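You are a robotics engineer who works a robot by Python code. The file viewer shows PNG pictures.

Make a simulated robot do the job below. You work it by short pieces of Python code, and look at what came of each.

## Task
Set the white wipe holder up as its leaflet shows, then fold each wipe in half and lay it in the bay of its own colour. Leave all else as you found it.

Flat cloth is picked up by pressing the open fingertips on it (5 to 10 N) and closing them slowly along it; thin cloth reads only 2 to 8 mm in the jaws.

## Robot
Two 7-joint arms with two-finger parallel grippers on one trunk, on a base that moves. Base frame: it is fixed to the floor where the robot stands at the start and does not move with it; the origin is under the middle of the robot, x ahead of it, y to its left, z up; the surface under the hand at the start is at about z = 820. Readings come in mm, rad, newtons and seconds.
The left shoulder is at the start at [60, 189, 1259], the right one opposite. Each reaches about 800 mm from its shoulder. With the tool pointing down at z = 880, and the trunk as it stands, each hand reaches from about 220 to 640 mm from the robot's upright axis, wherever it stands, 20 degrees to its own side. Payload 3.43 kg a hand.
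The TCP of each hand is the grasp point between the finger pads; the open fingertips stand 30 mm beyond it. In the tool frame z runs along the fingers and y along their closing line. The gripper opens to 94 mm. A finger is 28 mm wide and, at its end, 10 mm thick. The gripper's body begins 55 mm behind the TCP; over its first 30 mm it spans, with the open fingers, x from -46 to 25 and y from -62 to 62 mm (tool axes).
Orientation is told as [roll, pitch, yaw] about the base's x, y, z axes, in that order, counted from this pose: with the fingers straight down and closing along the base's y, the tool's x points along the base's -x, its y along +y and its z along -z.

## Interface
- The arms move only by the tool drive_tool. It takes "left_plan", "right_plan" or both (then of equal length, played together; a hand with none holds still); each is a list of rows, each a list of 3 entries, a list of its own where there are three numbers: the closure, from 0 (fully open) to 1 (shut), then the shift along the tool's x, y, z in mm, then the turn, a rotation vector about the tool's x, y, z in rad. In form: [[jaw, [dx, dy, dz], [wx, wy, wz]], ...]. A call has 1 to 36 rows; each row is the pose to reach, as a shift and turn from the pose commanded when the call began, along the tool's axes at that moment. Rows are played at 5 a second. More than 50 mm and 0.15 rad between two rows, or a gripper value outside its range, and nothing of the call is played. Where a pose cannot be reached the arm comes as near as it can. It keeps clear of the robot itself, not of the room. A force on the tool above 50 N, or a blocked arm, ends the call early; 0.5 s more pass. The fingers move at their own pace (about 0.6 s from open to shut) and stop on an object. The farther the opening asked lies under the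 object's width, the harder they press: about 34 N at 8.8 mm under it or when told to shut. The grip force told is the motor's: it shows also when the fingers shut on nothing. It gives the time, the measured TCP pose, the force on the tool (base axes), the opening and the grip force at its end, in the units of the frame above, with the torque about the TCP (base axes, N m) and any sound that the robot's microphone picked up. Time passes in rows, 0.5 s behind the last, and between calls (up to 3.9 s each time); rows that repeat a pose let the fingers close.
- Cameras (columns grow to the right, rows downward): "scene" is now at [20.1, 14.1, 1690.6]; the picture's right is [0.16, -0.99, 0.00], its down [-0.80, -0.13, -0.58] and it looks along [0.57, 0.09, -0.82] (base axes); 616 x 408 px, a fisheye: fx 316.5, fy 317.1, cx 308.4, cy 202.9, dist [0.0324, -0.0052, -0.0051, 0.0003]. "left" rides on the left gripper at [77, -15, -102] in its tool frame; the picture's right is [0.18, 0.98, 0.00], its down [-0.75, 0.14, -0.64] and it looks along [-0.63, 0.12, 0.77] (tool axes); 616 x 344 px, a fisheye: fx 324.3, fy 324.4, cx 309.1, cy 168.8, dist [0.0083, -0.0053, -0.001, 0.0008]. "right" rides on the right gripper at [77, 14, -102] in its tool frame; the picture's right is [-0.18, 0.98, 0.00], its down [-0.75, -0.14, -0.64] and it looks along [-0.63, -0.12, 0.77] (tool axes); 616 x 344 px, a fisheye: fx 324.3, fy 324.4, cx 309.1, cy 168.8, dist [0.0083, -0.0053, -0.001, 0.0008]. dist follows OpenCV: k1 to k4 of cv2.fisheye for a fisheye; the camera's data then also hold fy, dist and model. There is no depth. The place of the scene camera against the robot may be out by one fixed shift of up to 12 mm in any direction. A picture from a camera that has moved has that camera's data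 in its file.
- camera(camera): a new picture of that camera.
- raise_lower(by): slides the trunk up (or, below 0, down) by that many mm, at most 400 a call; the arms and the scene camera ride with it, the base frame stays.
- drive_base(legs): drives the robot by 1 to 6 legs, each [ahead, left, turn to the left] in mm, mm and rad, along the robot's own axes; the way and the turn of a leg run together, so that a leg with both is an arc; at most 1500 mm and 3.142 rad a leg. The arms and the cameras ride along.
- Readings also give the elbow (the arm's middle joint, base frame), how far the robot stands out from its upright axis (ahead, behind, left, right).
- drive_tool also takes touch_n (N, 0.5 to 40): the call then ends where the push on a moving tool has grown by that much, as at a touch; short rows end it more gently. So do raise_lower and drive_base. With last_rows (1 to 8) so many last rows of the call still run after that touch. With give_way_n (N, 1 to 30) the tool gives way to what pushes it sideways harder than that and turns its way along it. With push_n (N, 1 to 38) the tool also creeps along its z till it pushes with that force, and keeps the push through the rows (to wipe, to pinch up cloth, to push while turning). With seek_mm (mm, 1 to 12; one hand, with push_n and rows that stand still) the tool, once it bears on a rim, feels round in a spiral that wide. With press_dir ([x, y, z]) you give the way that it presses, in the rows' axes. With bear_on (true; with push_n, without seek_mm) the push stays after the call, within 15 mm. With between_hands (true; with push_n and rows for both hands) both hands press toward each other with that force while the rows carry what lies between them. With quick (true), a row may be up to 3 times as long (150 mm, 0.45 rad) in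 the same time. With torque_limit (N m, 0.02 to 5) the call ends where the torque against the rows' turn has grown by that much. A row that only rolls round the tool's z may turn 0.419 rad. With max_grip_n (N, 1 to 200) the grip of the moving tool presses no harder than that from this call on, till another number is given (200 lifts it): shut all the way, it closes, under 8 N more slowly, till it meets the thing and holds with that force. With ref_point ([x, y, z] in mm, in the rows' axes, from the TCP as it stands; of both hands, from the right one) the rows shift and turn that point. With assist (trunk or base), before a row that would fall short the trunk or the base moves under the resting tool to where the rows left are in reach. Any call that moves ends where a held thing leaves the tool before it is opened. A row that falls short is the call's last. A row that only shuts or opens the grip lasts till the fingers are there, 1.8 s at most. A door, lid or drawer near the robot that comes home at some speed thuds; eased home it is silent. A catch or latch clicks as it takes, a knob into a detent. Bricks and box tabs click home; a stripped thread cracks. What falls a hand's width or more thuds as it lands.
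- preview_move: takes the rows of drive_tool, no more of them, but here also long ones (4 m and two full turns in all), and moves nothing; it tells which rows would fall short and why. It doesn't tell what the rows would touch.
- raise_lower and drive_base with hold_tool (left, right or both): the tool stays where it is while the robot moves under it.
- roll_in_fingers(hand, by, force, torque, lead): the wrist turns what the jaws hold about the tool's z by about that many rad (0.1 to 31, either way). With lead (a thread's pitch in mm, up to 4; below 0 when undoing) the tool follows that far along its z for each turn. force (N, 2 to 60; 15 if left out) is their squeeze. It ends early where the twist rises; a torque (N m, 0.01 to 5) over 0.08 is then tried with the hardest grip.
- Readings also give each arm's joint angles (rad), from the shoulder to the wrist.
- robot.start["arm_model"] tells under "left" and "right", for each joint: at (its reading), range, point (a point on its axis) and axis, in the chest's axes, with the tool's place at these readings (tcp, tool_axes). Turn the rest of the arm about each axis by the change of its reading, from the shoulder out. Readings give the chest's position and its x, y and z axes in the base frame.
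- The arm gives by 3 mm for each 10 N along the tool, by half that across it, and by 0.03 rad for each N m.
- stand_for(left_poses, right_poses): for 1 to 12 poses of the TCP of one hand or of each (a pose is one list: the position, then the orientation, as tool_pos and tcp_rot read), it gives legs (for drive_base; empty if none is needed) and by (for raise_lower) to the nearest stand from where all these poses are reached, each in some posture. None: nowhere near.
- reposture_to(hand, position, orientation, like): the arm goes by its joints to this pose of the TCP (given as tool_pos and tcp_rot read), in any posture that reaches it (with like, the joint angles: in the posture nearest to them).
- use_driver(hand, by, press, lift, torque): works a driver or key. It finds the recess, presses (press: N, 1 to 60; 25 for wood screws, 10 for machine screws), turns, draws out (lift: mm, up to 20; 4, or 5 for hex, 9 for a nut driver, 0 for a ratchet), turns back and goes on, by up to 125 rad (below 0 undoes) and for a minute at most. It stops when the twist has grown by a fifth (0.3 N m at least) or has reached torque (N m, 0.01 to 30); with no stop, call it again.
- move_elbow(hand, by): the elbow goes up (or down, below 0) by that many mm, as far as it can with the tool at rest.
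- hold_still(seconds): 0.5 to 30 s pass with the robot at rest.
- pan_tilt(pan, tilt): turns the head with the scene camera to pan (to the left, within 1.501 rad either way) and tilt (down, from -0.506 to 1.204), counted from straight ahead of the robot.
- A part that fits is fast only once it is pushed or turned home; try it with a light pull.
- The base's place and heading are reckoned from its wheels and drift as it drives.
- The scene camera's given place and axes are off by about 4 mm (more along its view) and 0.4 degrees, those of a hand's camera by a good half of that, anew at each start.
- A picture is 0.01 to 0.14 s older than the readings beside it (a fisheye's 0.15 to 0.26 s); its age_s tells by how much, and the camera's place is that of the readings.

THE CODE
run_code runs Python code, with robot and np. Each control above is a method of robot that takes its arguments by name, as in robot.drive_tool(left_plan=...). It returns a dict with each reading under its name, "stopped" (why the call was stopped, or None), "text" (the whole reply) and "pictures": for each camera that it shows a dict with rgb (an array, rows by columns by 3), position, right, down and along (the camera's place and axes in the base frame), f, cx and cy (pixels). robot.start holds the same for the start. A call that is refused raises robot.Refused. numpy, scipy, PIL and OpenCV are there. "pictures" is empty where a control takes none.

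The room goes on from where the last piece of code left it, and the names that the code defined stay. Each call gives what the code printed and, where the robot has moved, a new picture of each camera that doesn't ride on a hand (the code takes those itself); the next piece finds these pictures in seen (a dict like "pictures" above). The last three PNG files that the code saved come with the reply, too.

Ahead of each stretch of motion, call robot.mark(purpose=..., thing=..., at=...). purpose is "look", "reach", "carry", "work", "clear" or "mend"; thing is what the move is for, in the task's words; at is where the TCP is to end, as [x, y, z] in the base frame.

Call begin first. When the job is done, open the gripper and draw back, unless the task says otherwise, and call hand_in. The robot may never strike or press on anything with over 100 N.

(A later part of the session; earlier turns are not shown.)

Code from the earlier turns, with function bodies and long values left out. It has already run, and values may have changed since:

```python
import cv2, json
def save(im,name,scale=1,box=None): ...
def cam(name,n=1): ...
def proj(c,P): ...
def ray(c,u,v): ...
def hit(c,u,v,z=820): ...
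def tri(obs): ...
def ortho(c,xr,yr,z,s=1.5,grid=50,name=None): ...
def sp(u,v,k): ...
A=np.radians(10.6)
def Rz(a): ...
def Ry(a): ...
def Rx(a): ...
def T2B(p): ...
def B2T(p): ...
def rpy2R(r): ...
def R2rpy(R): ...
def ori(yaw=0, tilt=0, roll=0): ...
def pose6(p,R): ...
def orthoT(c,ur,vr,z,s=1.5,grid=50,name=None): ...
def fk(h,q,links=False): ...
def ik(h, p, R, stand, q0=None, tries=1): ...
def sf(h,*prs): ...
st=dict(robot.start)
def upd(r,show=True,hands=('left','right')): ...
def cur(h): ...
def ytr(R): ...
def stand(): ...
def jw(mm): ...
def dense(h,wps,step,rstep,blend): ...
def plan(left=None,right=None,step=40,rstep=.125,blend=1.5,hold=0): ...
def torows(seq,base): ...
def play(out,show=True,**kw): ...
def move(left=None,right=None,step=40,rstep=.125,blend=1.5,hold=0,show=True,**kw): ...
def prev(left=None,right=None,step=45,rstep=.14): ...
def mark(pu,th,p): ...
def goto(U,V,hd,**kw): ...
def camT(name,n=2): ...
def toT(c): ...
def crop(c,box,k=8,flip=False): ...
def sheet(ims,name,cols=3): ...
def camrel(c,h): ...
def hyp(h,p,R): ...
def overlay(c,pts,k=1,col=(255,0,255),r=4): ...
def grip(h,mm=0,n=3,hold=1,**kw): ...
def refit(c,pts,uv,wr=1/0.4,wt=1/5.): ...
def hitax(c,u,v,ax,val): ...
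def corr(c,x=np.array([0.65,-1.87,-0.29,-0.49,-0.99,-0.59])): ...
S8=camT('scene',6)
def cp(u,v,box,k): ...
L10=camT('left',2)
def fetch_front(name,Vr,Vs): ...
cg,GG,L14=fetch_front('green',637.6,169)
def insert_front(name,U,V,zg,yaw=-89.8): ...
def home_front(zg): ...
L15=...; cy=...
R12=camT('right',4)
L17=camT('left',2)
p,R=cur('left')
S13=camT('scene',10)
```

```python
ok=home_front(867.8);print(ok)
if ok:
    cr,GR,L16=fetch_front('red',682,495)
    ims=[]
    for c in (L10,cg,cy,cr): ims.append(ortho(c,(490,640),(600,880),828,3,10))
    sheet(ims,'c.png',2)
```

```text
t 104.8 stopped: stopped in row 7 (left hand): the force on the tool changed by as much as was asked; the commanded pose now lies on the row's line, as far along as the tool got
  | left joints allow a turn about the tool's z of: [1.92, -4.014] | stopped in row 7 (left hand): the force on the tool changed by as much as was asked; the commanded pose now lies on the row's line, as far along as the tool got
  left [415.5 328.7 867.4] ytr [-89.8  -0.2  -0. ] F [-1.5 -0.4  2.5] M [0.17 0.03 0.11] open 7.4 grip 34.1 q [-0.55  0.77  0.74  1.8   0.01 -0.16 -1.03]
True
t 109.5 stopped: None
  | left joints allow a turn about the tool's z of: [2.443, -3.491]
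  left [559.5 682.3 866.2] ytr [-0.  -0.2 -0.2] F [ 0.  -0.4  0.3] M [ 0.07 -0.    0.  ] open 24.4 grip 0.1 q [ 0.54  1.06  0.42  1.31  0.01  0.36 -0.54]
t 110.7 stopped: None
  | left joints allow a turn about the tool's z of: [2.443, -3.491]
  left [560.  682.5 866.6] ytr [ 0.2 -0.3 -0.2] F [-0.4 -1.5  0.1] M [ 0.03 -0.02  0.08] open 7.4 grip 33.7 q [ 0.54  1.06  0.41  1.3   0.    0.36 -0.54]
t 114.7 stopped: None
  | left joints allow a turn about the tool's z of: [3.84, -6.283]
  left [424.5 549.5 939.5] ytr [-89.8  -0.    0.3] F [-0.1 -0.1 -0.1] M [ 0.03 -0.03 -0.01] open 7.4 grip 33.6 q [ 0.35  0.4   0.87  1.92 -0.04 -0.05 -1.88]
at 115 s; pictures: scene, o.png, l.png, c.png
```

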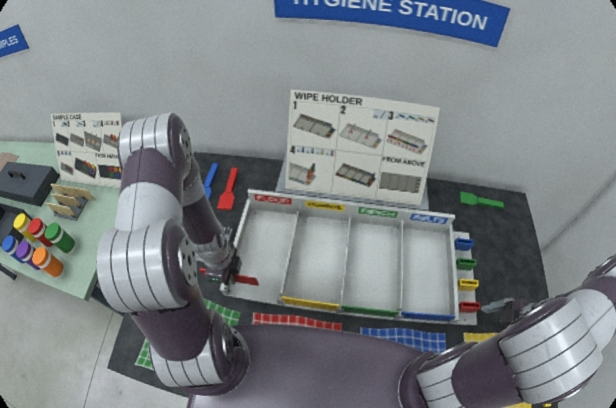

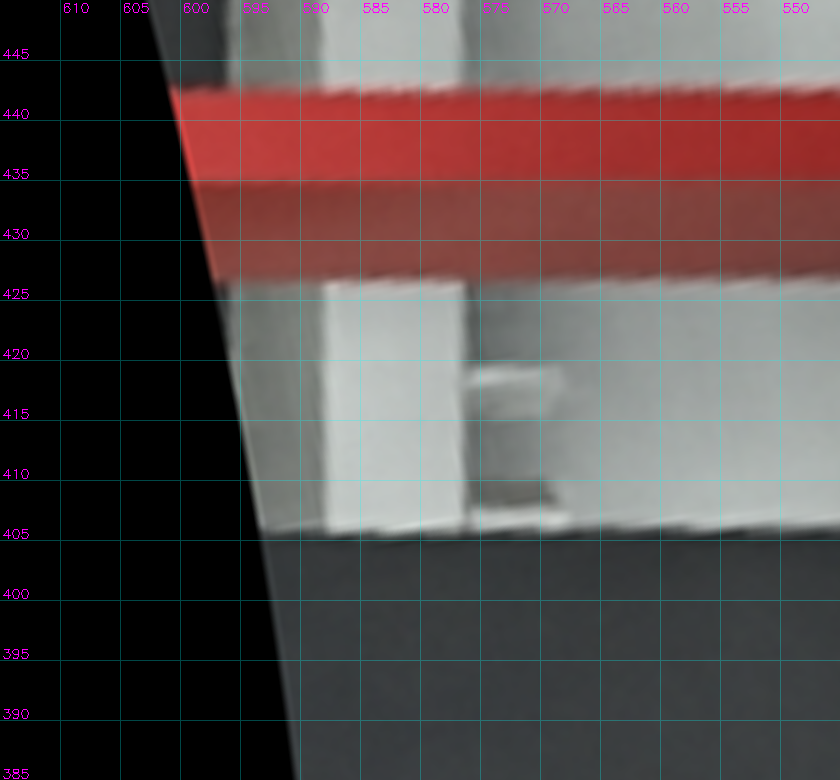

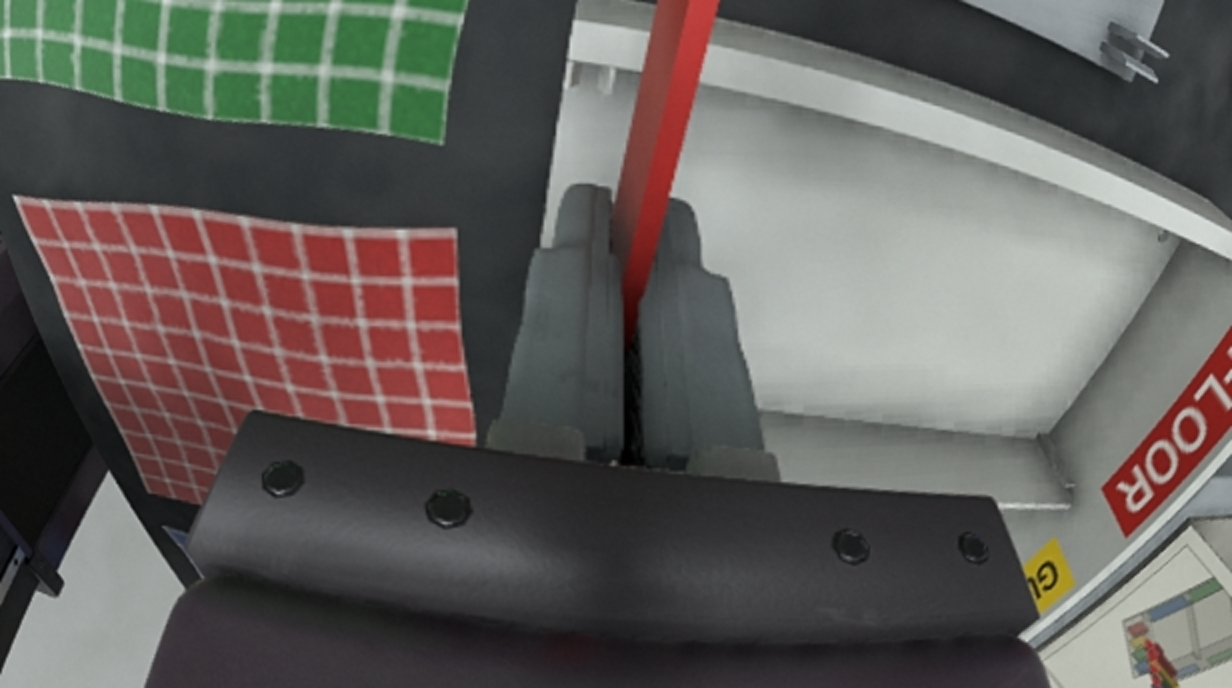

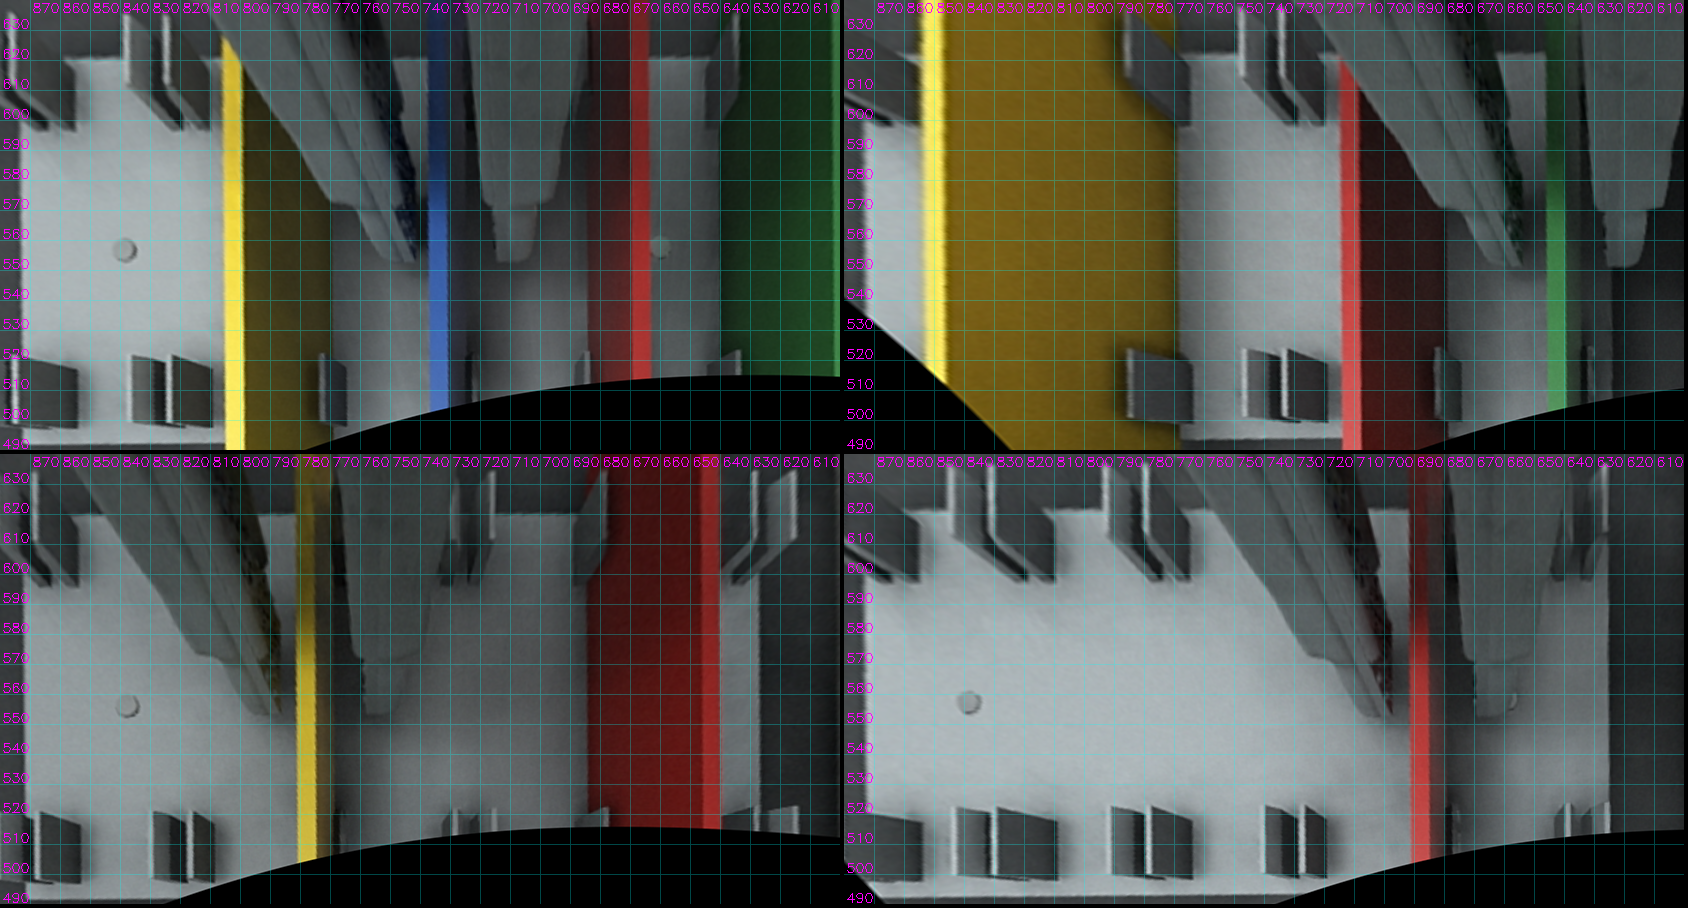

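```python
r=insert_front('red',412.9,494.5,866.6,-89.4)
S12=camT('scene',6);sheet([crop(S12,(205,260,305,320),10)],'c.png',2)
```

```text
t 116.2 stopped: None
  | left joints allow a turn about the tool's z of: [1.222, -6.283]
  left [412.4 494.4 912.8] ytr [-89.7  -0.   -0.1] F [-0.5 -0.3 -0.6] M [ 0.05 -0.08  0.01] open 7.4 grip 34.4 q [ 0.14  0.46  0.95  1.91 -0.01 -0.17 -1.7 ]
t 117.9 stopped: None
  | left joints allow a turn about the tool's z of: [1.222, -6.283]
  left [412.9 495.1 890. ] ytr [-89.7  -0.   -0.1] F [-0.4 -0.  -0.3] M [ 0.01 -0.01  0.01] open 7.4 grip 34.1 q [ 0.14  0.54  0.97  1.83 -0.   -0.2  -1.7 ]
at 118 s; pictures: scene, c.png
```

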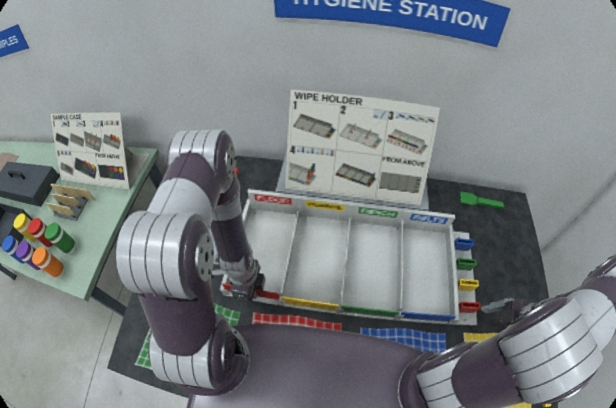

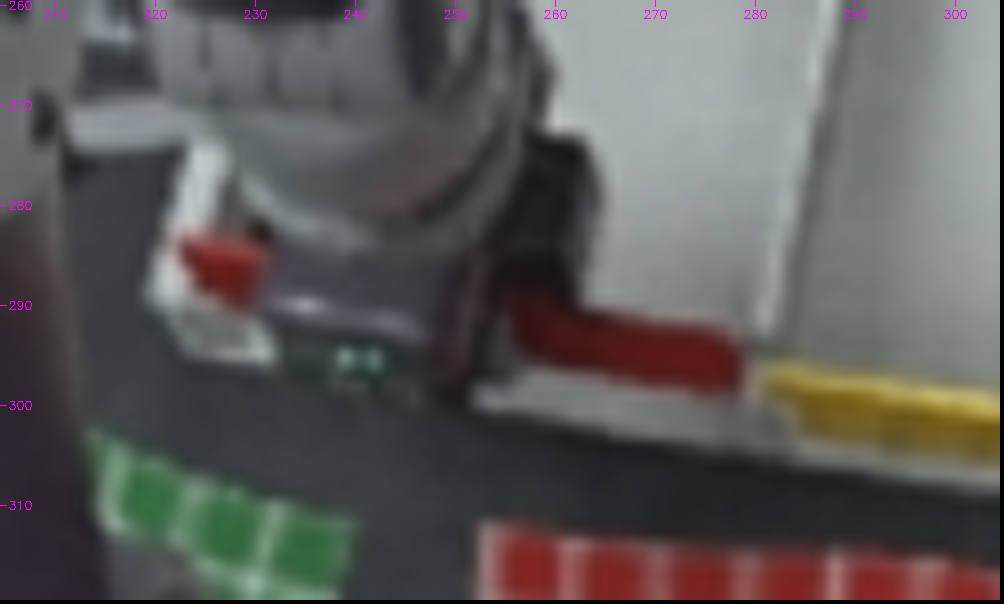

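```python
ok=home_front(866.6);print(ok)
Rc=camT('right',6);Lc=camT('left',6)
sheet([cv2.resize(np.clip(Rc['rgb'][0:344,480:616].astype(float)*2,0,255).astype(np.uint8),None,fx=3,fy=3,interpolation=cv2.INTER_CUBIC),cv2.resize(np.clip(L16['rgb'][0:344,0:136].astype(float)*2,0,255).astype(np.uint8),None,fx=3,fy=3,interpolation=cv2.INTER_CUBIC)],'c.png',2)
ortho(S8,(650,950),(600,880),833,3.5,10,name='o.png')
```

```text
t 119.9 stopped: stopped in row 7 (left hand): the force on the tool changed by as much as was asked; the commanded pose now lies on the row's line, as far along as the tool got
  | left joints allow a turn about the tool's z of: [1.222, -4.712] | stopped in row 7 (left hand): the force on the tool changed by as much as was asked; the commanded pose now lies on the row's line, as far along as the tool got
  left [412.7 494.8 866.4] ytr [-89.7  -0.4  -0.1] F [-0.6 -0.1  1.8] M [-0.03 -0.03  0.04] open 7.4 grip 33.9 q [ 0.13  0.63  0.99  1.76  0.03 -0.23 -1.72]
True
at 120 s; pictures: scene, c.png, o.png
```

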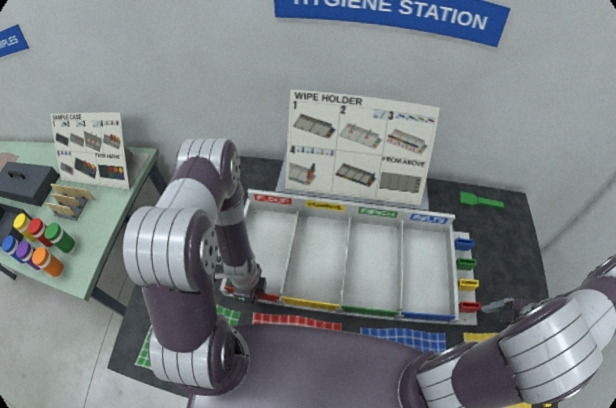

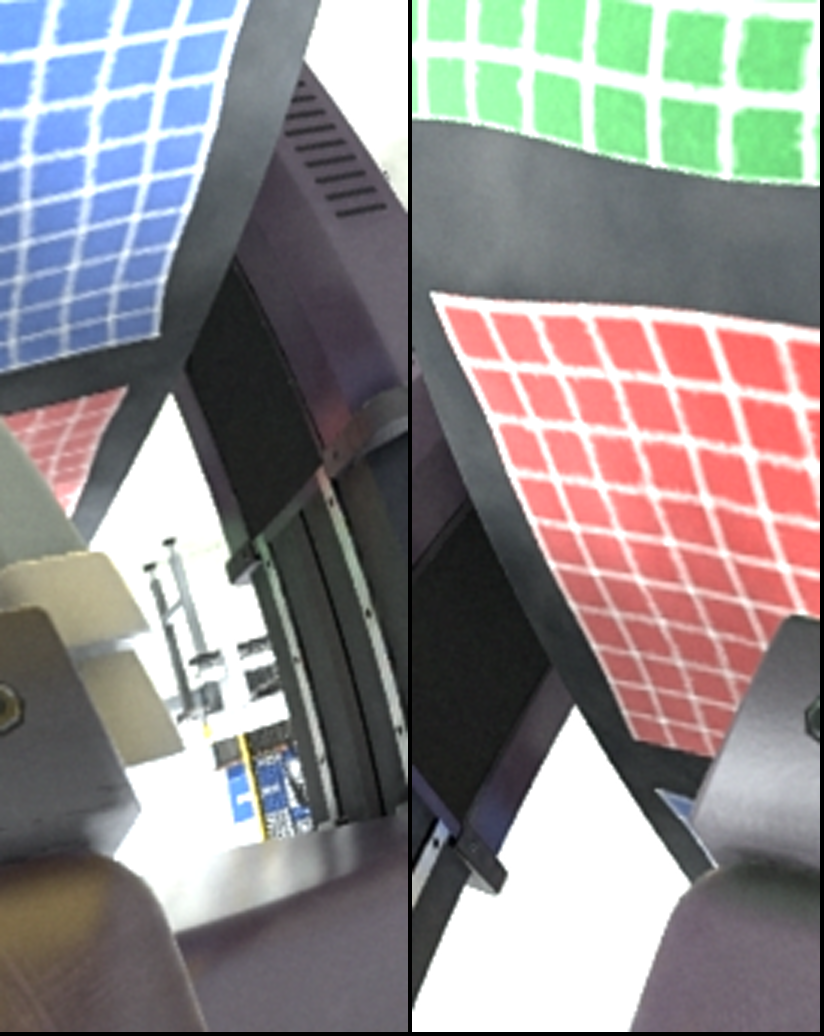

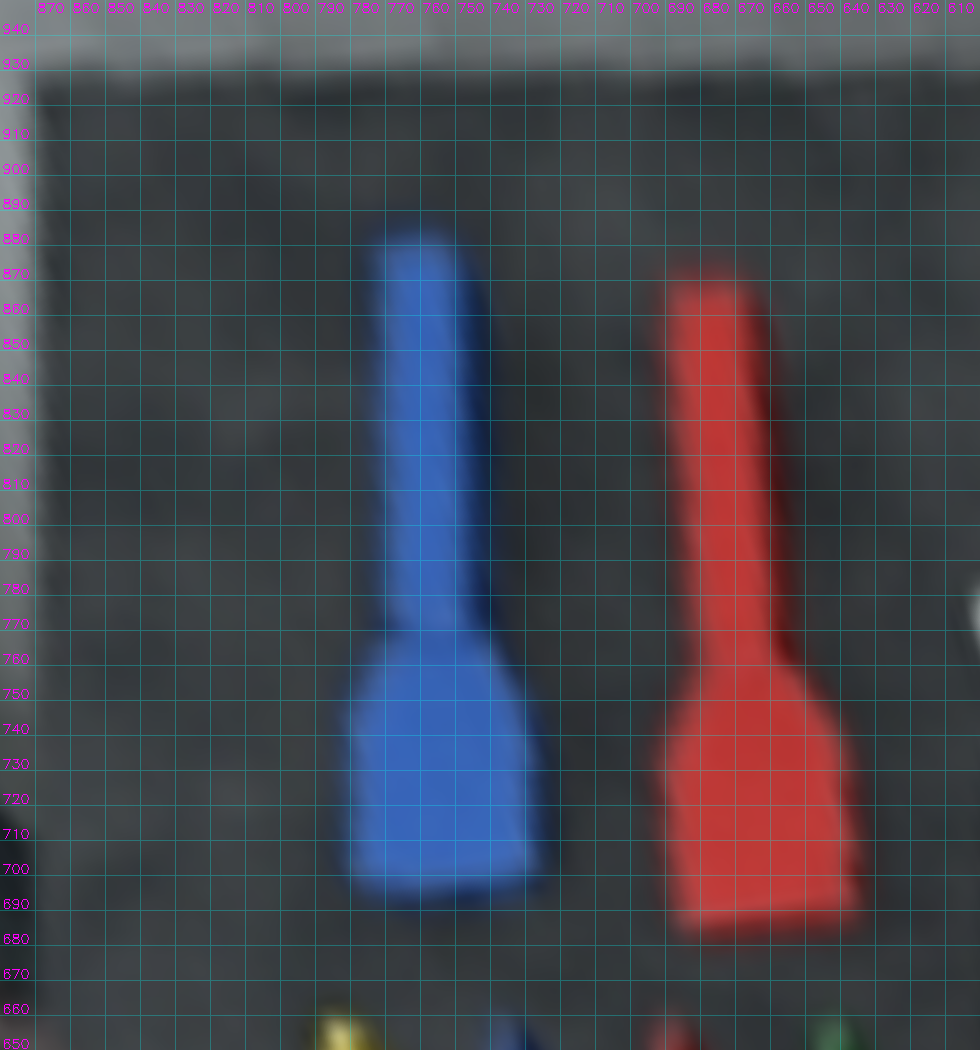

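```python
print(stand())
P,e=tri([(Rc,588.3,156.7),(L16,31,295)]);print(P,e)
print('left corner',hitax(Rc,556,192.3,0,P[0]), hit(Rc,556,192.3,P[2]))
print('left edge',hitax(Rc,538.3,131.7,0,P[0]),hitax(Rc,556,181.7,0,P[0]))
print('right edge',hitax(Rc,558.3,86.7,0,P[0]),hitax(L16,55,235,0,P[0]))
print('table edge',hit(Rc,538.3,131.7,821),hit(Rc,580,20,821),hit(L16,55,235,821),hit(L16,5,135,821))
for t in (0,10,20,30):
    print(t,sf('left',((790,756,850),ori(2,t))),sf('left',((820,756,850),ori(2,t))))
```

```text
(np.float64(131.3398570795302), np.float64(276.15229845563226), np.float64(0.11431076894639372), 1255.8)
[ 61.12714218 187.8488304  905.72103868] [array([-1.6, -2. ]), array([-1.5,  1.5])]
left corner [ 61.12714218 344.1833998  910.66038176] [ 51.00657531 366.81101537 905.72103868]
left edge [ 61.12714218 326.2364172  793.60145016] [ 61.12714218 329.00763109 895.23447754]
right edge [ 61.12714218 180.99498056 792.68821506] [ 61.12714218 200.39131694 789.83331662]
table edge [ 90.3332151  262.95259201 821.        ] [ 95.5184955    6.83407183 821.        ] [104.26861425 253.00982489 821.        ] [ 95.81762882 430.5172696  821.        ]
0 (None, None) (None, None)
10 ([[0.0, 150.0, 0.0], [0.0, 0.0, -0.262]], -200.0) (None, None)
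20 ([[0.0, 150.0, 0.0], [0.0, 0.0, -0.262]], -200.0) ([[0.0, 150.0, 0.0], [0.0, 0.0, -0.262]], -200.0)
30 ([[0.0, 150.0, 0.0], [0.0, 0.0, -0.262]], -200.0) ([[0.0, 150.0, 0.0], [0.0, 0.0, -0.262]], -200.0)
at 120 s; pictures: scene
```

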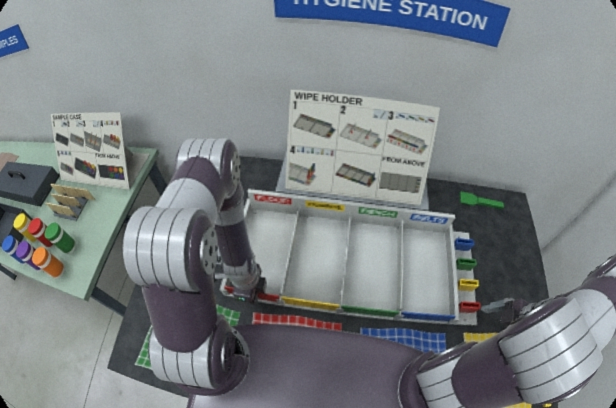

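```python
def Rfrom(z,x):
    z=np.array(z,float);z/=np.linalg.norm(z);x=np.array(x,float);x-=z*(x@z);x/=np.linalg.norm(x)
    return Rz(A)@np.c_[x,np.cross(z,x),z]
for cz in (1256,1200):
  sd=(126,480,-20,cz)
  print(cz,'blue',ik('left',(792,757,855),ori(2.5,15),sd,q0=[.5,1.2,.2,1.2,0,.4,-.2]))
  print('red',ik('left',(790,671,852),ori(185,0),sd,q0=[.5,1.4,0,.8,0,.8,2.7]),ik('left',(810,673,852),ori(185,0),sd,q0=[.5,1.4,0,.8,0,.8,2.7]))
  print('hand-over',ik('left',(560,420,1010),ori(-30,105),sd,q0=[0,.4,.8,1.9,0,-1.5,0]),ik('right',(578,410,1085),ori(-30,0),sd))
RH=Rfrom((1,0,0),(0,0,1))
for sd in [(0,-60,0,1256),(-40,-100,0,1256),(-40,-200,0,1256)]:
    print(sd,'red in',[ik('left',(426,-135,935),RH,sd,q0=q) for q in ([-1,.8,.6,1.6,-1,-1.3,2.5],[-1,.8,.6,1.6,-1,-1.3,-2.5])])
for cz in (1256,1200,1150):
  sd=(120,-135,24,cz)
  for roll in (10,15,20):
    print(cz,roll,'green',ik('right',(862-30*np.sin(np.radians(roll)),-270,852),ori(86,0,-roll),sd,q0=[.4,1.4,0,.8,0,.8,-1.5]))
print(Rz(-A)@ori(86,0,-15)[:,2])
```

```text
1256 blue (np.float64(0.0), array([ 0.59,  1.43,  0.12,  0.95,  0.13,  0.39, -0.31]))
red (np.float64(22.7), array([ 0.45,  1.68, -0.21,  0.88,  0.13,  0.77,  2.97])) (np.float64(26.1), array([ 0.46,  1.78, -0.21,  0.65,  0.12,  0.9 ,  2.97]))
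hand-over (np.float64(1.8), array([-0.34,  0.77,  1.63,  0.9 ,  0.18, -1.98,  0.03])) (np.float64(0.0), array([-0.62,  0.74,  0.16,  1.39, -0.  ,  0.84,  0.8 ]))
1200 blue (np.float64(0.0), array([ 0.59,  1.25,  0.15,  1.08,  0.13,  0.41, -0.3 ]))
red (np.float64(22.6), array([ 0.45,  1.51, -0.21,  1.05,  0.13,  0.78,  2.97])) (np.float64(25.1), array([ 0.46,  1.59, -0.21,  0.86,  0.12,  0.89,  2.97]))
hand-over (np.float64(1.4), array([-0.34,  0.48,  1.63,  1.19,  0.18, -1.98,  0.03])) (np.float64(3.4), array([-0.62,  0.82, -0.21,  1.59, -0.  ,  0.93,  0.8 ]))
(0, -60, 0, 1256) red in [(np.float64(0.0), array([-1.02,  1.07,  1.33,  0.55,  1.03, -1.47,  2.97])), (np.float64(5.1), array([-1.02,  1.72, -0.21,  1.81,  1.02, -1.66, -2.97]))]
(-40, -100, 0, 1256) red in [(np.float64(0.0), array([-0.84,  1.04,  1.45,  0.43,  0.85, -1.42,  2.97])), (np.float64(4.7), array([-0.84,  1.72, -0.21,  1.83,  0.84, -1.7 , -2.97]))]
(-40, -200, 0, 1256) red in [(np.float64(24.2), array([-0.59,  0.97,  1.63,  0.42,  0.63, -1.49,  2.97])), (np.float64(0.0), array([-0.55,  1.32,  0.64,  1.49,  0.57, -1.84, -2.97]))]
1256 10 green (np.float64(8.3), array([ 0.39,  1.92, -0.22,  0.34, -0.02,  0.9 , -1.46]))
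1256 15 green (np.float64(0.0), array([ 0.39,  1.74, -0.09,  0.55, -0.04,  0.68, -1.44]))
1256 20 green (np.float64(0.0), array([ 0.38,  1.57,  0.07,  0.72, -0.09,  0.44, -1.39]))
1200 10 green (np.float64(0.0), array([ 0.39,  1.65, -0.1 ,  0.54, -0.02,  0.88, -1.46]))
1200 15 green (np.float64(0.0), array([ 0.39,  1.47,  0.03,  0.76, -0.05,  0.63, -1.43]))
1200 20 green (np.float64(0.0), array([ 0.38,  1.36,  0.11,  0.89, -0.09,  0.43, -1.39]))
1150 10 green (np.float64(0.0), array([ 0.39,  1.45, -0.05,  0.71, -0.02,  0.86, -1.46]))
1150 15 green (np.float64(0.0), array([ 0.39,  1.32,  0.04,  0.88, -0.05,  0.64, -1.44]))
1150 20 green (np.float64(0.0), array([ 0.38,  1.22,  0.11,  1.  , -0.08,  0.46, -1.4 ]))
[ 0.25818857 -0.0180543  -0.96592583]
at 120 s; pictures: none, as the robot has not moved
```

```python
p,R=cur('left')
mark('clear','red front',(520,560,975))
move(left=[(p+[0,0,1],R,24,.6),(p+[0,0,60],R,28,30),((520,560,980),ori(15,5),50)],blend=1.2)
mark('reach','blue scraper',(600,610,980))
goto(124,480,-20)
S14=camT('scene',6)
ortho(S14,(650,950),(600,880),833,3.5,10,name='o.png')
```

```text
t 124.6 stopped: None
  | left hand out of reach, approached as far as the arm can: row 19 (row 19: the arm can't take that pose from this posture; short by 8.0 mm and 0.105 rad) | left joints allow a turn about the tool's z of: [5.411, -2.618]
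  left [510.3 554.9 974.5] ytr [6.  4.8 0.6] F [-0.1 -0.2  0.1] M [ 0.01 -0.02  0.  ] open 49.6 grip 0.1 q [ 0.28  0.89 -0.12  2.3  -0.38 -0.01  0.2 ]
t 126.9 stopped: None
  left [577.3 610.5 974.6] ytr [-14.2   4.7   0.7] F [-0.1 -0.4  0.2] M [ 0.05 -0.01  0.  ] open 49.6 grip 0.0 q [ 0.28  0.89 -0.12  2.3  -0.38 -0.01  0.2 ]
  right [199.7  19.4 977.4] ytr [57.7 25.2 -0.2] F [ 0.1 -0.1  0.3] M [ 0.01 -0.01  0.01] open 91.4 grip 0.2 q [ 1.12  0.26  1.13  1.36  0.39  0.77 -2.81]
stand [ 126.   480.4  -20.4 1256.2]
at 127 s; pictures: scene, o.png
```

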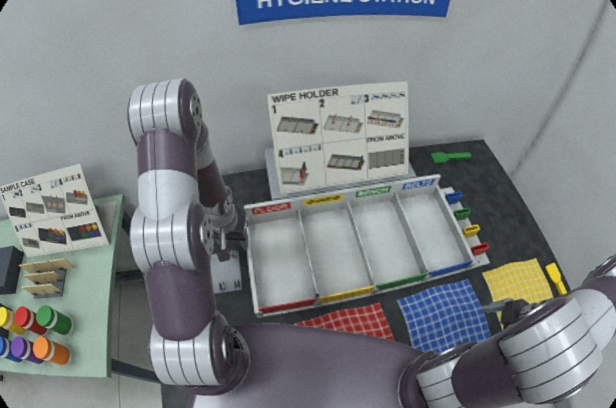

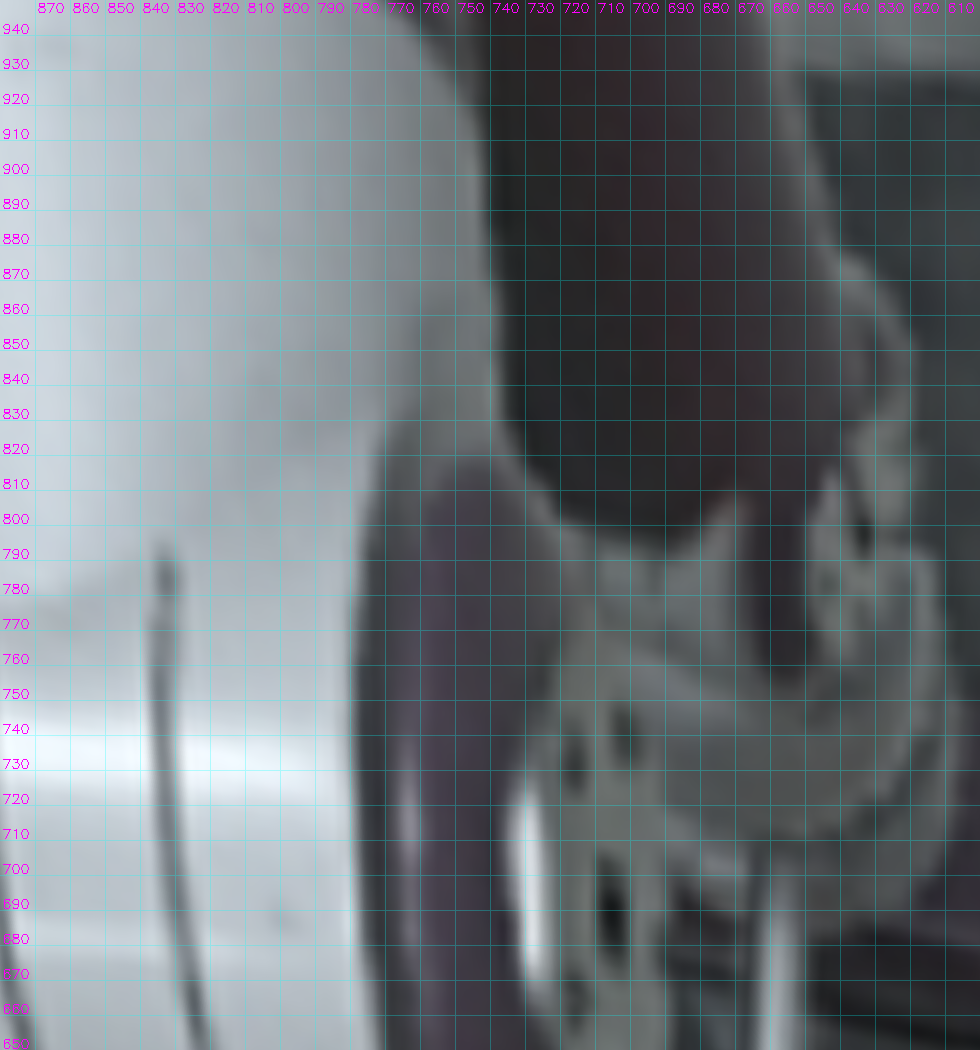

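```python
prev(left=[((725,756,940),ori(2.5,8),50)])
mark('reach','blue scraper',(725,756,940))
move(left=[((725,756,940),ori(2.5,8),60)])
L18=camT('left',3);save(L18,'l.png',2)
ortho(L18,(670,910),(620,820),838,4.5,10,name='o.png')
```

```text
left hand would fall short: row 2, 3, 4, 5, 6, 7 (row 2: the arm can't take that pose from this posture; short by 34.0 mm and 0.052 rad; another posture of the arm reaches the last pose; with assist the robot looks for a place from which the rows are in reach)
t 128.2 stopped: None
  | left hand out of reach, approached as far as the arm can: row 2 (row 2: the arm can't take that pose from this posture; short by 35.0 mm and 0.052 rad) | left joints allow a turn about the tool's z of: [5.585, -5.934]
  left [585.6 620.3 971.5] ytr [-13.3   5.2   0.8] F [-0.2 -0.1  0. ] M [ 0.01 -0.03 -0.01] open 52.5 grip 0.0 q [ 0.31  0.91 -0.14  2.28 -0.38 -0.01  0.19]
at 128 s; pictures: scene, l.png, o.png
```

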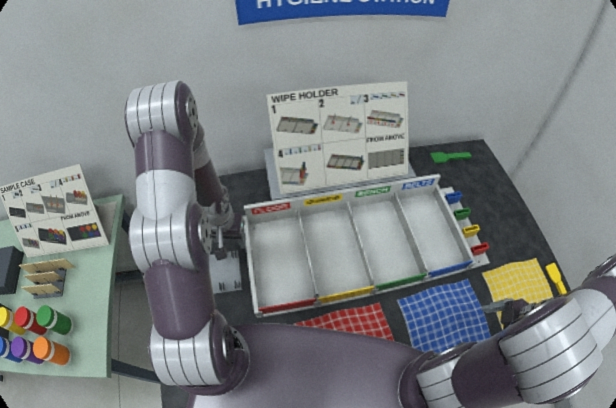

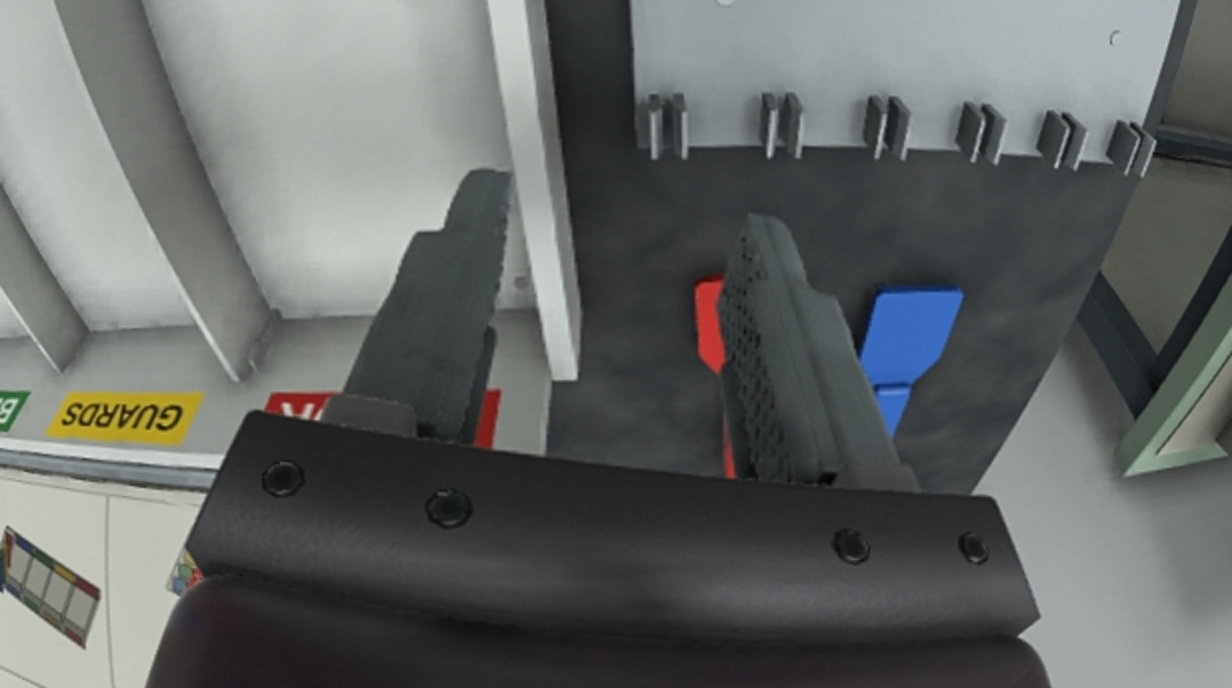

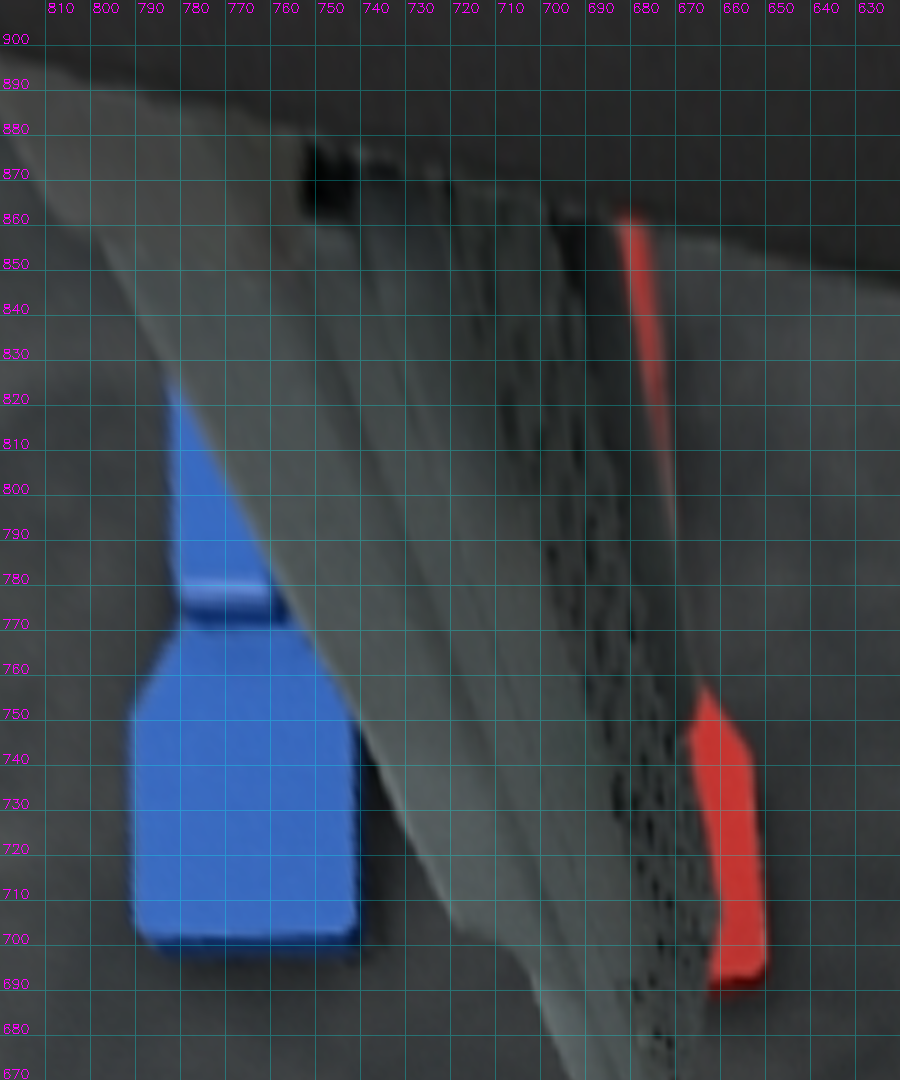

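```python
def jpath(h,q1,n=8):
    q0=np.array(st[h+'_joint angles']);sd=stand();Rc=Rz(np.radians(sd[2]));c=np.array([sd[0],sd[1],sd[3]])
    for t in np.linspace(0,1,n):
        P,R,L=fk(h,q0+(np.array(q1)-q0)*t,True);print(np.round(Rc@P+c),np.round(Rc@R[:,2],2),'wrist',np.round(Rc@L[5]+c))
def repost(h,p,R,q):
    ps=pose6(p,R);return upd(robot.reposture_to(hand=h,position=ps[:3],orientation=ps[3:],like=[float(x) for x in q]),hands=(h,))
def okplan(out):
    o={}
    for h,s in out.items():
        if len(s)>36: s=[s[int(round(i))] for i in np.linspace(0,len(s)-1,36)]
        o[h+'_plan']=torows(s,cur(h))
    t=robot.preview_move(**o)['text']
    if 'every row is in reach' not in t: print('PREVIEW:',t);return False
    return True
class Short(Exception): pass
def move(left=None,right=None,step=40,rstep=.125,blend=1.5,hold=0,show=True,check=True,**kw):
    out=plan(left,right,step,rstep,blend,hold)
    if check and not okplan(out): raise Short()
    return play(out,show,**kw)
e,q=ik('left',(728,763,945),ori(2.5,8),stand(),q0=[.5,1.0,.2,1.4,0,.4,-.2]);print(e,q);jpath('left',q)
```

```text
0.0 [ 0.63  1.03  0.19  1.36  0.08  0.42 -0.3 ]
[584. 619. 973.] [ 0.09 -0.01 -1.  ] wrist [ 565.  621. 1177.]
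[612. 639. 967.] [ 0.1   0.02 -0.99] wrist [ 590.  635. 1170.]
[637. 659. 961.] [ 0.11  0.03 -0.99] wrist [ 614.  652. 1165.]
[659. 680. 957.] [ 0.11  0.04 -0.99] wrist [ 636.  671. 1160.]
[680. 701. 953.] [ 0.12  0.04 -0.99] wrist [ 656.  692. 1156.]
[698. 722. 950.] [ 0.12  0.04 -0.99] wrist [ 673.  714. 1154.]
[715. 743. 948.] [ 0.13  0.03 -0.99] wrist [ 688.  738. 1152.]
[730. 764. 948.] [ 0.15  0.01 -0.99] wrist [ 700.  763. 1150.]
at 128 s; pictures: none, as the robot has not moved
```

```python
mark('reach','blue scraper',(728,763,945))
repost('left',(728,763,945),ori(2.5,8),q)
L18=camT('left',3);save(L18,'l.png',2)
ortho(L18,(670,910),(620,820),838,4.5,10,name='o.png')
```

```text
t 130.0 stopped: None
  left [727.8 763.  945.4] ytr [2.6 8.1 0.1] F [-0.2 -0.3 -0.1] M [ 0.03 -0.03  0.  ] open 52.5 grip 0.0 q [ 0.62  1.23 -0.25  1.63  0.08  0.39 -0.3 ]
at 130 s; pictures: scene, l.png, o.png
```

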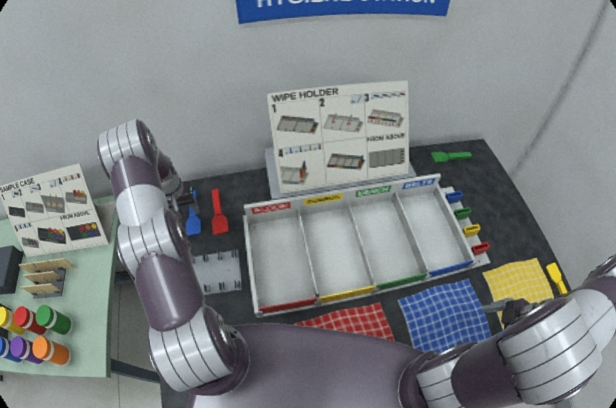

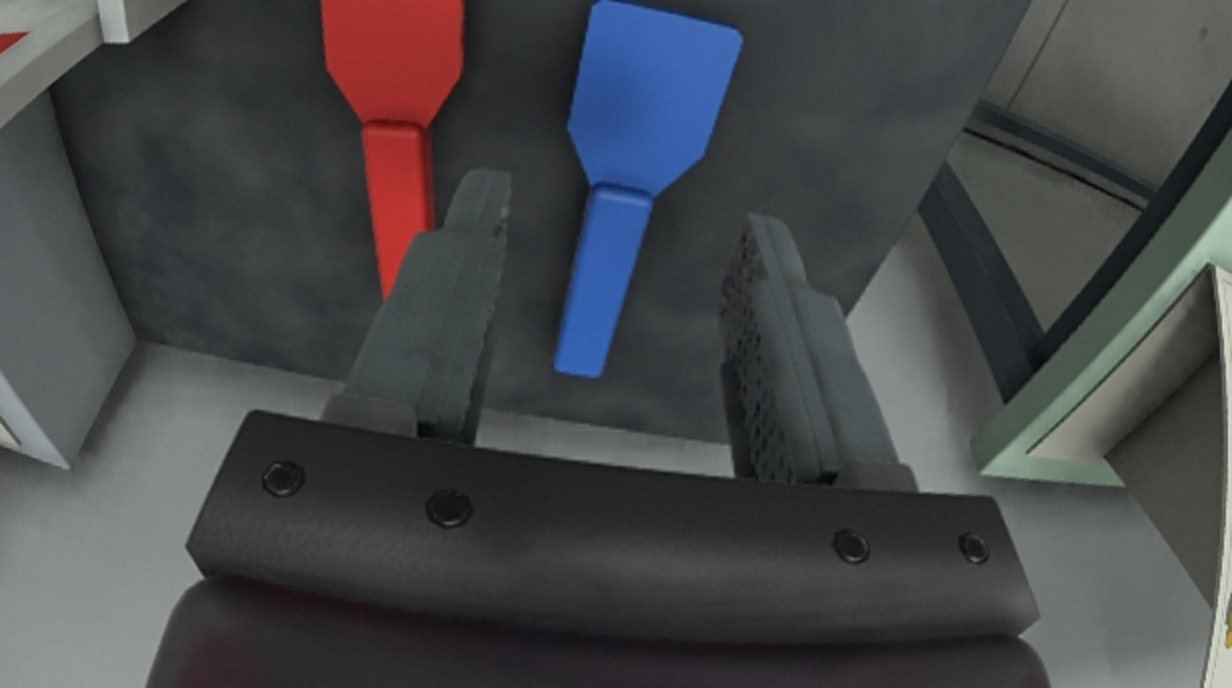

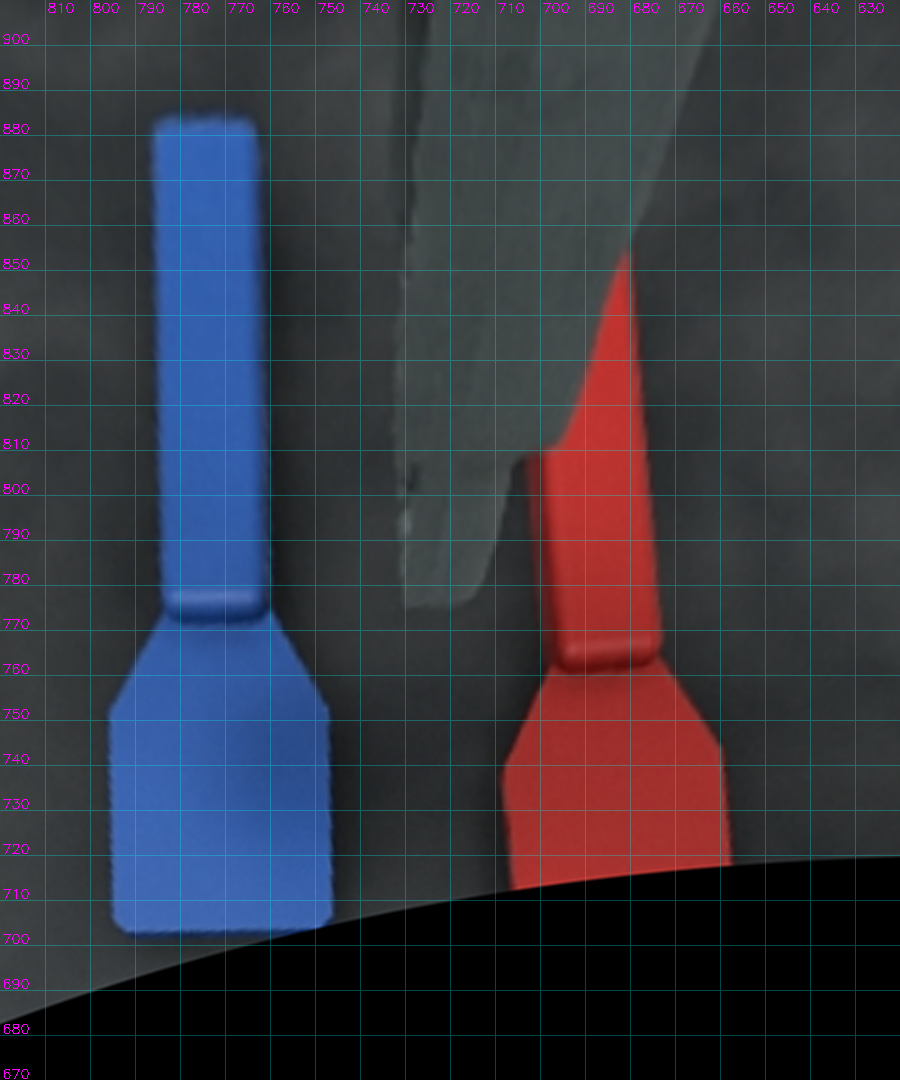

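```python
mark('reach','blue scraper',(797,773,855))
move(left=[((790,773,895),ori(1.1,8),48),((796,773,864),ori(1.1,8),46,20)],step=30,blend=1)
move(left=[((797,773,854),ori(1.1,8),46)],step=5,blend=.2,touch_n=4)
L19=camT('left',1)
grip('left',0,n=3,hold=1);GBl=cur('left')
L20=camT('left',1);sheet([L19['rgb'],L20['rgb']],'c.png',2)
```

```text
t 131.7 stopped: None
  | left joints allow a turn about the tool's z of: [2.618, -3.316]
  left [796.1 772.9 863. ] ytr [ 1.1  7.7 -0.1] F [-0.1 -0.3 -0.1] M [ 0.04 -0.02  0.  ] open 47.7 grip 0.1 q [ 0.61  1.67 -0.29  0.97  0.06  0.66 -0.28]
t 132.7 stopped: None
  | left joints allow a turn about the tool's z of: [2.618, -3.316]
  left [798.2 773.8 854.8] ytr [ 1.1  7.8 -0.1] F [-0.4 -0.1  0. ] M [ 0.02 -0.04  0.01] open 47.7 grip 0.0 q [ 0.61  1.71 -0.29  0.91  0.06  0.68 -0.28]
t 134.2 stopped: None
  | left joints allow a turn about the tool's z of: [2.618, -3.316]
  left [797.5 773.4 854.6] ytr [ 1.1  8.2 -0.2] F [-0.4 -0.2  0.1] M [-0.01 -0.09  0.01] open 22.9 grip 33.5 q [ 0.61  1.7  -0.28  0.93  0.06  0.66 -0.28]
at 134 s; pictures: scene, c.png
```

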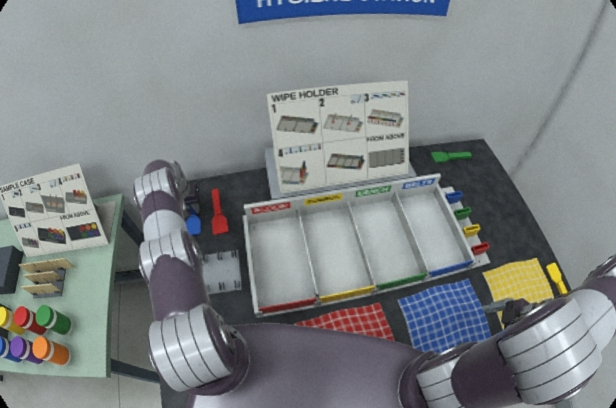

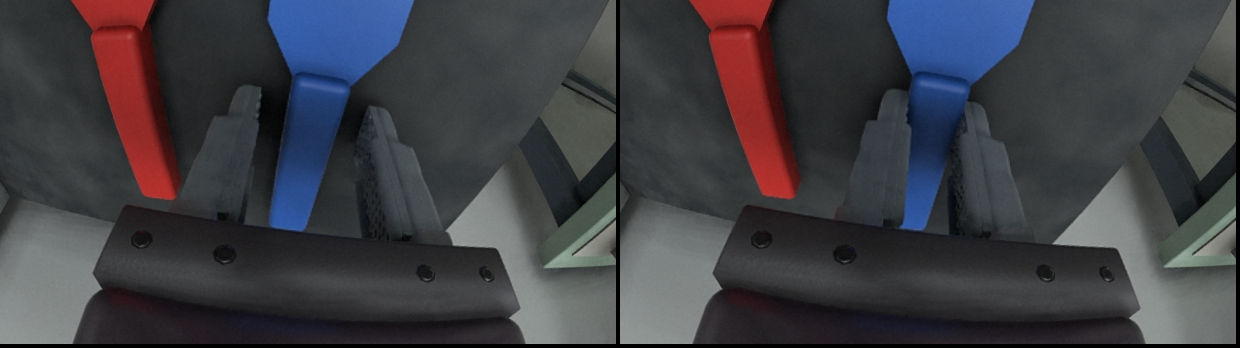

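```python
print(tri([(L18,*sp(578,375,2)),(L19,288,229.5)]),tri([(L18,*sp(621,191,2)),(L19,322,78)]),tri([(L18,*sp(394,127,2)),(L19,116,31)]))
def Rt_(R): return Rz(-A)@R
def to_tool(g,P): return Rt_(g[1]).T@(np.array(P,float)-g[0])
def from_tool(g,P): return np.array(g[0],float)+Rt_(g[1])@np.array(P,float)
BT={'tip':to_tool(GBl,(704.8,770.8,830)),'end':to_tool(GBl,(884,774.5,830))};print(BT)
HO=(np.array([520.,385,1020]),ori(-60,90))
end=from_tool(HO,BT['end']);print('end',end,'tip',from_tool(HO,BT['tip']))
e,qh=ik('left',*HO,stand(),q0=[-.3,.6,.8,1.6,0,-1.4,0]);print(e,qh)
print(ik('right',end+[0,0,-6],ori(-60),stand()),ik('right',end+[-20,-30,60],ori(-60),stand()))
prev(left=[((795,773,890),None,None,20),((720,740,970),ori(0,12))],right=[((380,200,1090),ori(0,10)),(end+[-30,-60,70],ori(-55),60)])
```

```text
(array([884.64096926, 776.23622691, 837.55233771]), [array([0.4, 0.1]), array([-0.6, -0.1])]) (array([767.21380464, 770.52291301, 848.37632987]), [array([0.8, 0.3]), array([-1.6, -0.5])]) (array([768.32976276, 683.5848824 , 830.58994714]), [array([ 0.1, -0.3]), array([-0.2,  0.4])])
{'tip': array([95.26901101, -0.80669974, 11.13905738]), 'end': array([-82.13944108,  -0.43445449,  36.68181686])}
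end [ 537.9646598   353.0153875  1102.13944108] tip [524.87090622 374.94994346 924.73098899]
0.0 [-0.05  0.79  1.09  1.64 -0.68 -1.87 -0.23]
(np.float64(0.0), array([-0.52,  0.56,  0.21,  1.63, -0.  ,  0.74,  1.21])) (np.float64(0.0), array([-0.46,  0.4 ,  0.16,  1.71, -0.  ,  0.87,  1.15]))
every row is in reach
at 134 s; pictures: scene
```

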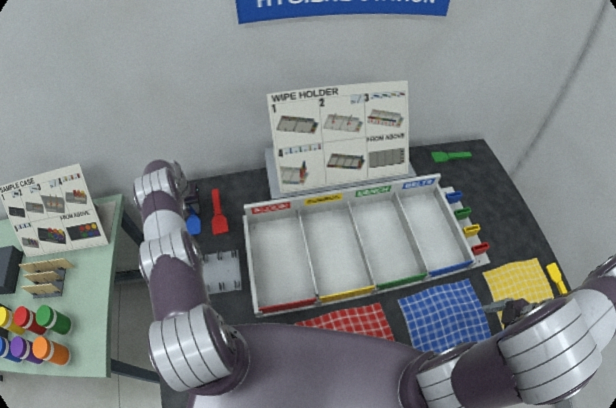

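```python
RW=[((380,200,1090),ori(0,10)),(end+[-30,-60,70],ori(-55),60)]
for mid in ([((720,750,985),ori(13,20)),((640,720,1030),ori(12,55))],[((720,740,985),ori(5,20)),((620,640,1030),ori(0,60))],[((700,720,1000),ori(-5,25))],[((720,750,985),ori(13,20)),((680,730,1030),ori(12,70)),((640,560,1040),ori(-20,85))]):
    LW=[((795,773,890),None,None,20)]+mid+[HO]
    print(okplan(plan(LW,RW)),len(plan(LW,RW)['left']))
```

```text
True 23
PREVIEW: left hand would fall short: row 9, 10, 11, 12, 13, 14, 15, 16, 17, 18, 19, 20, 21, 22 (row 9: joint 3 at its end (1 is at the shoulder); short by 24.0 mm and 0.105 rad; another posture of the arm reaches the last pose; with assist the robot looks for a place from which the rows are in reach)
False 22
PREVIEW: left hand would fall short: row 14, 15, 16, 17, 18, 19 (row 14: joint 3, 6 at its end (1 is at the shoulder); short by 33.0 mm and 0.14 rad; another posture of the arm reaches the last pose; with assist the robot looks for a place from which the rows are in reach)
False 19
True 24
at 134 s; pictures: scene
```

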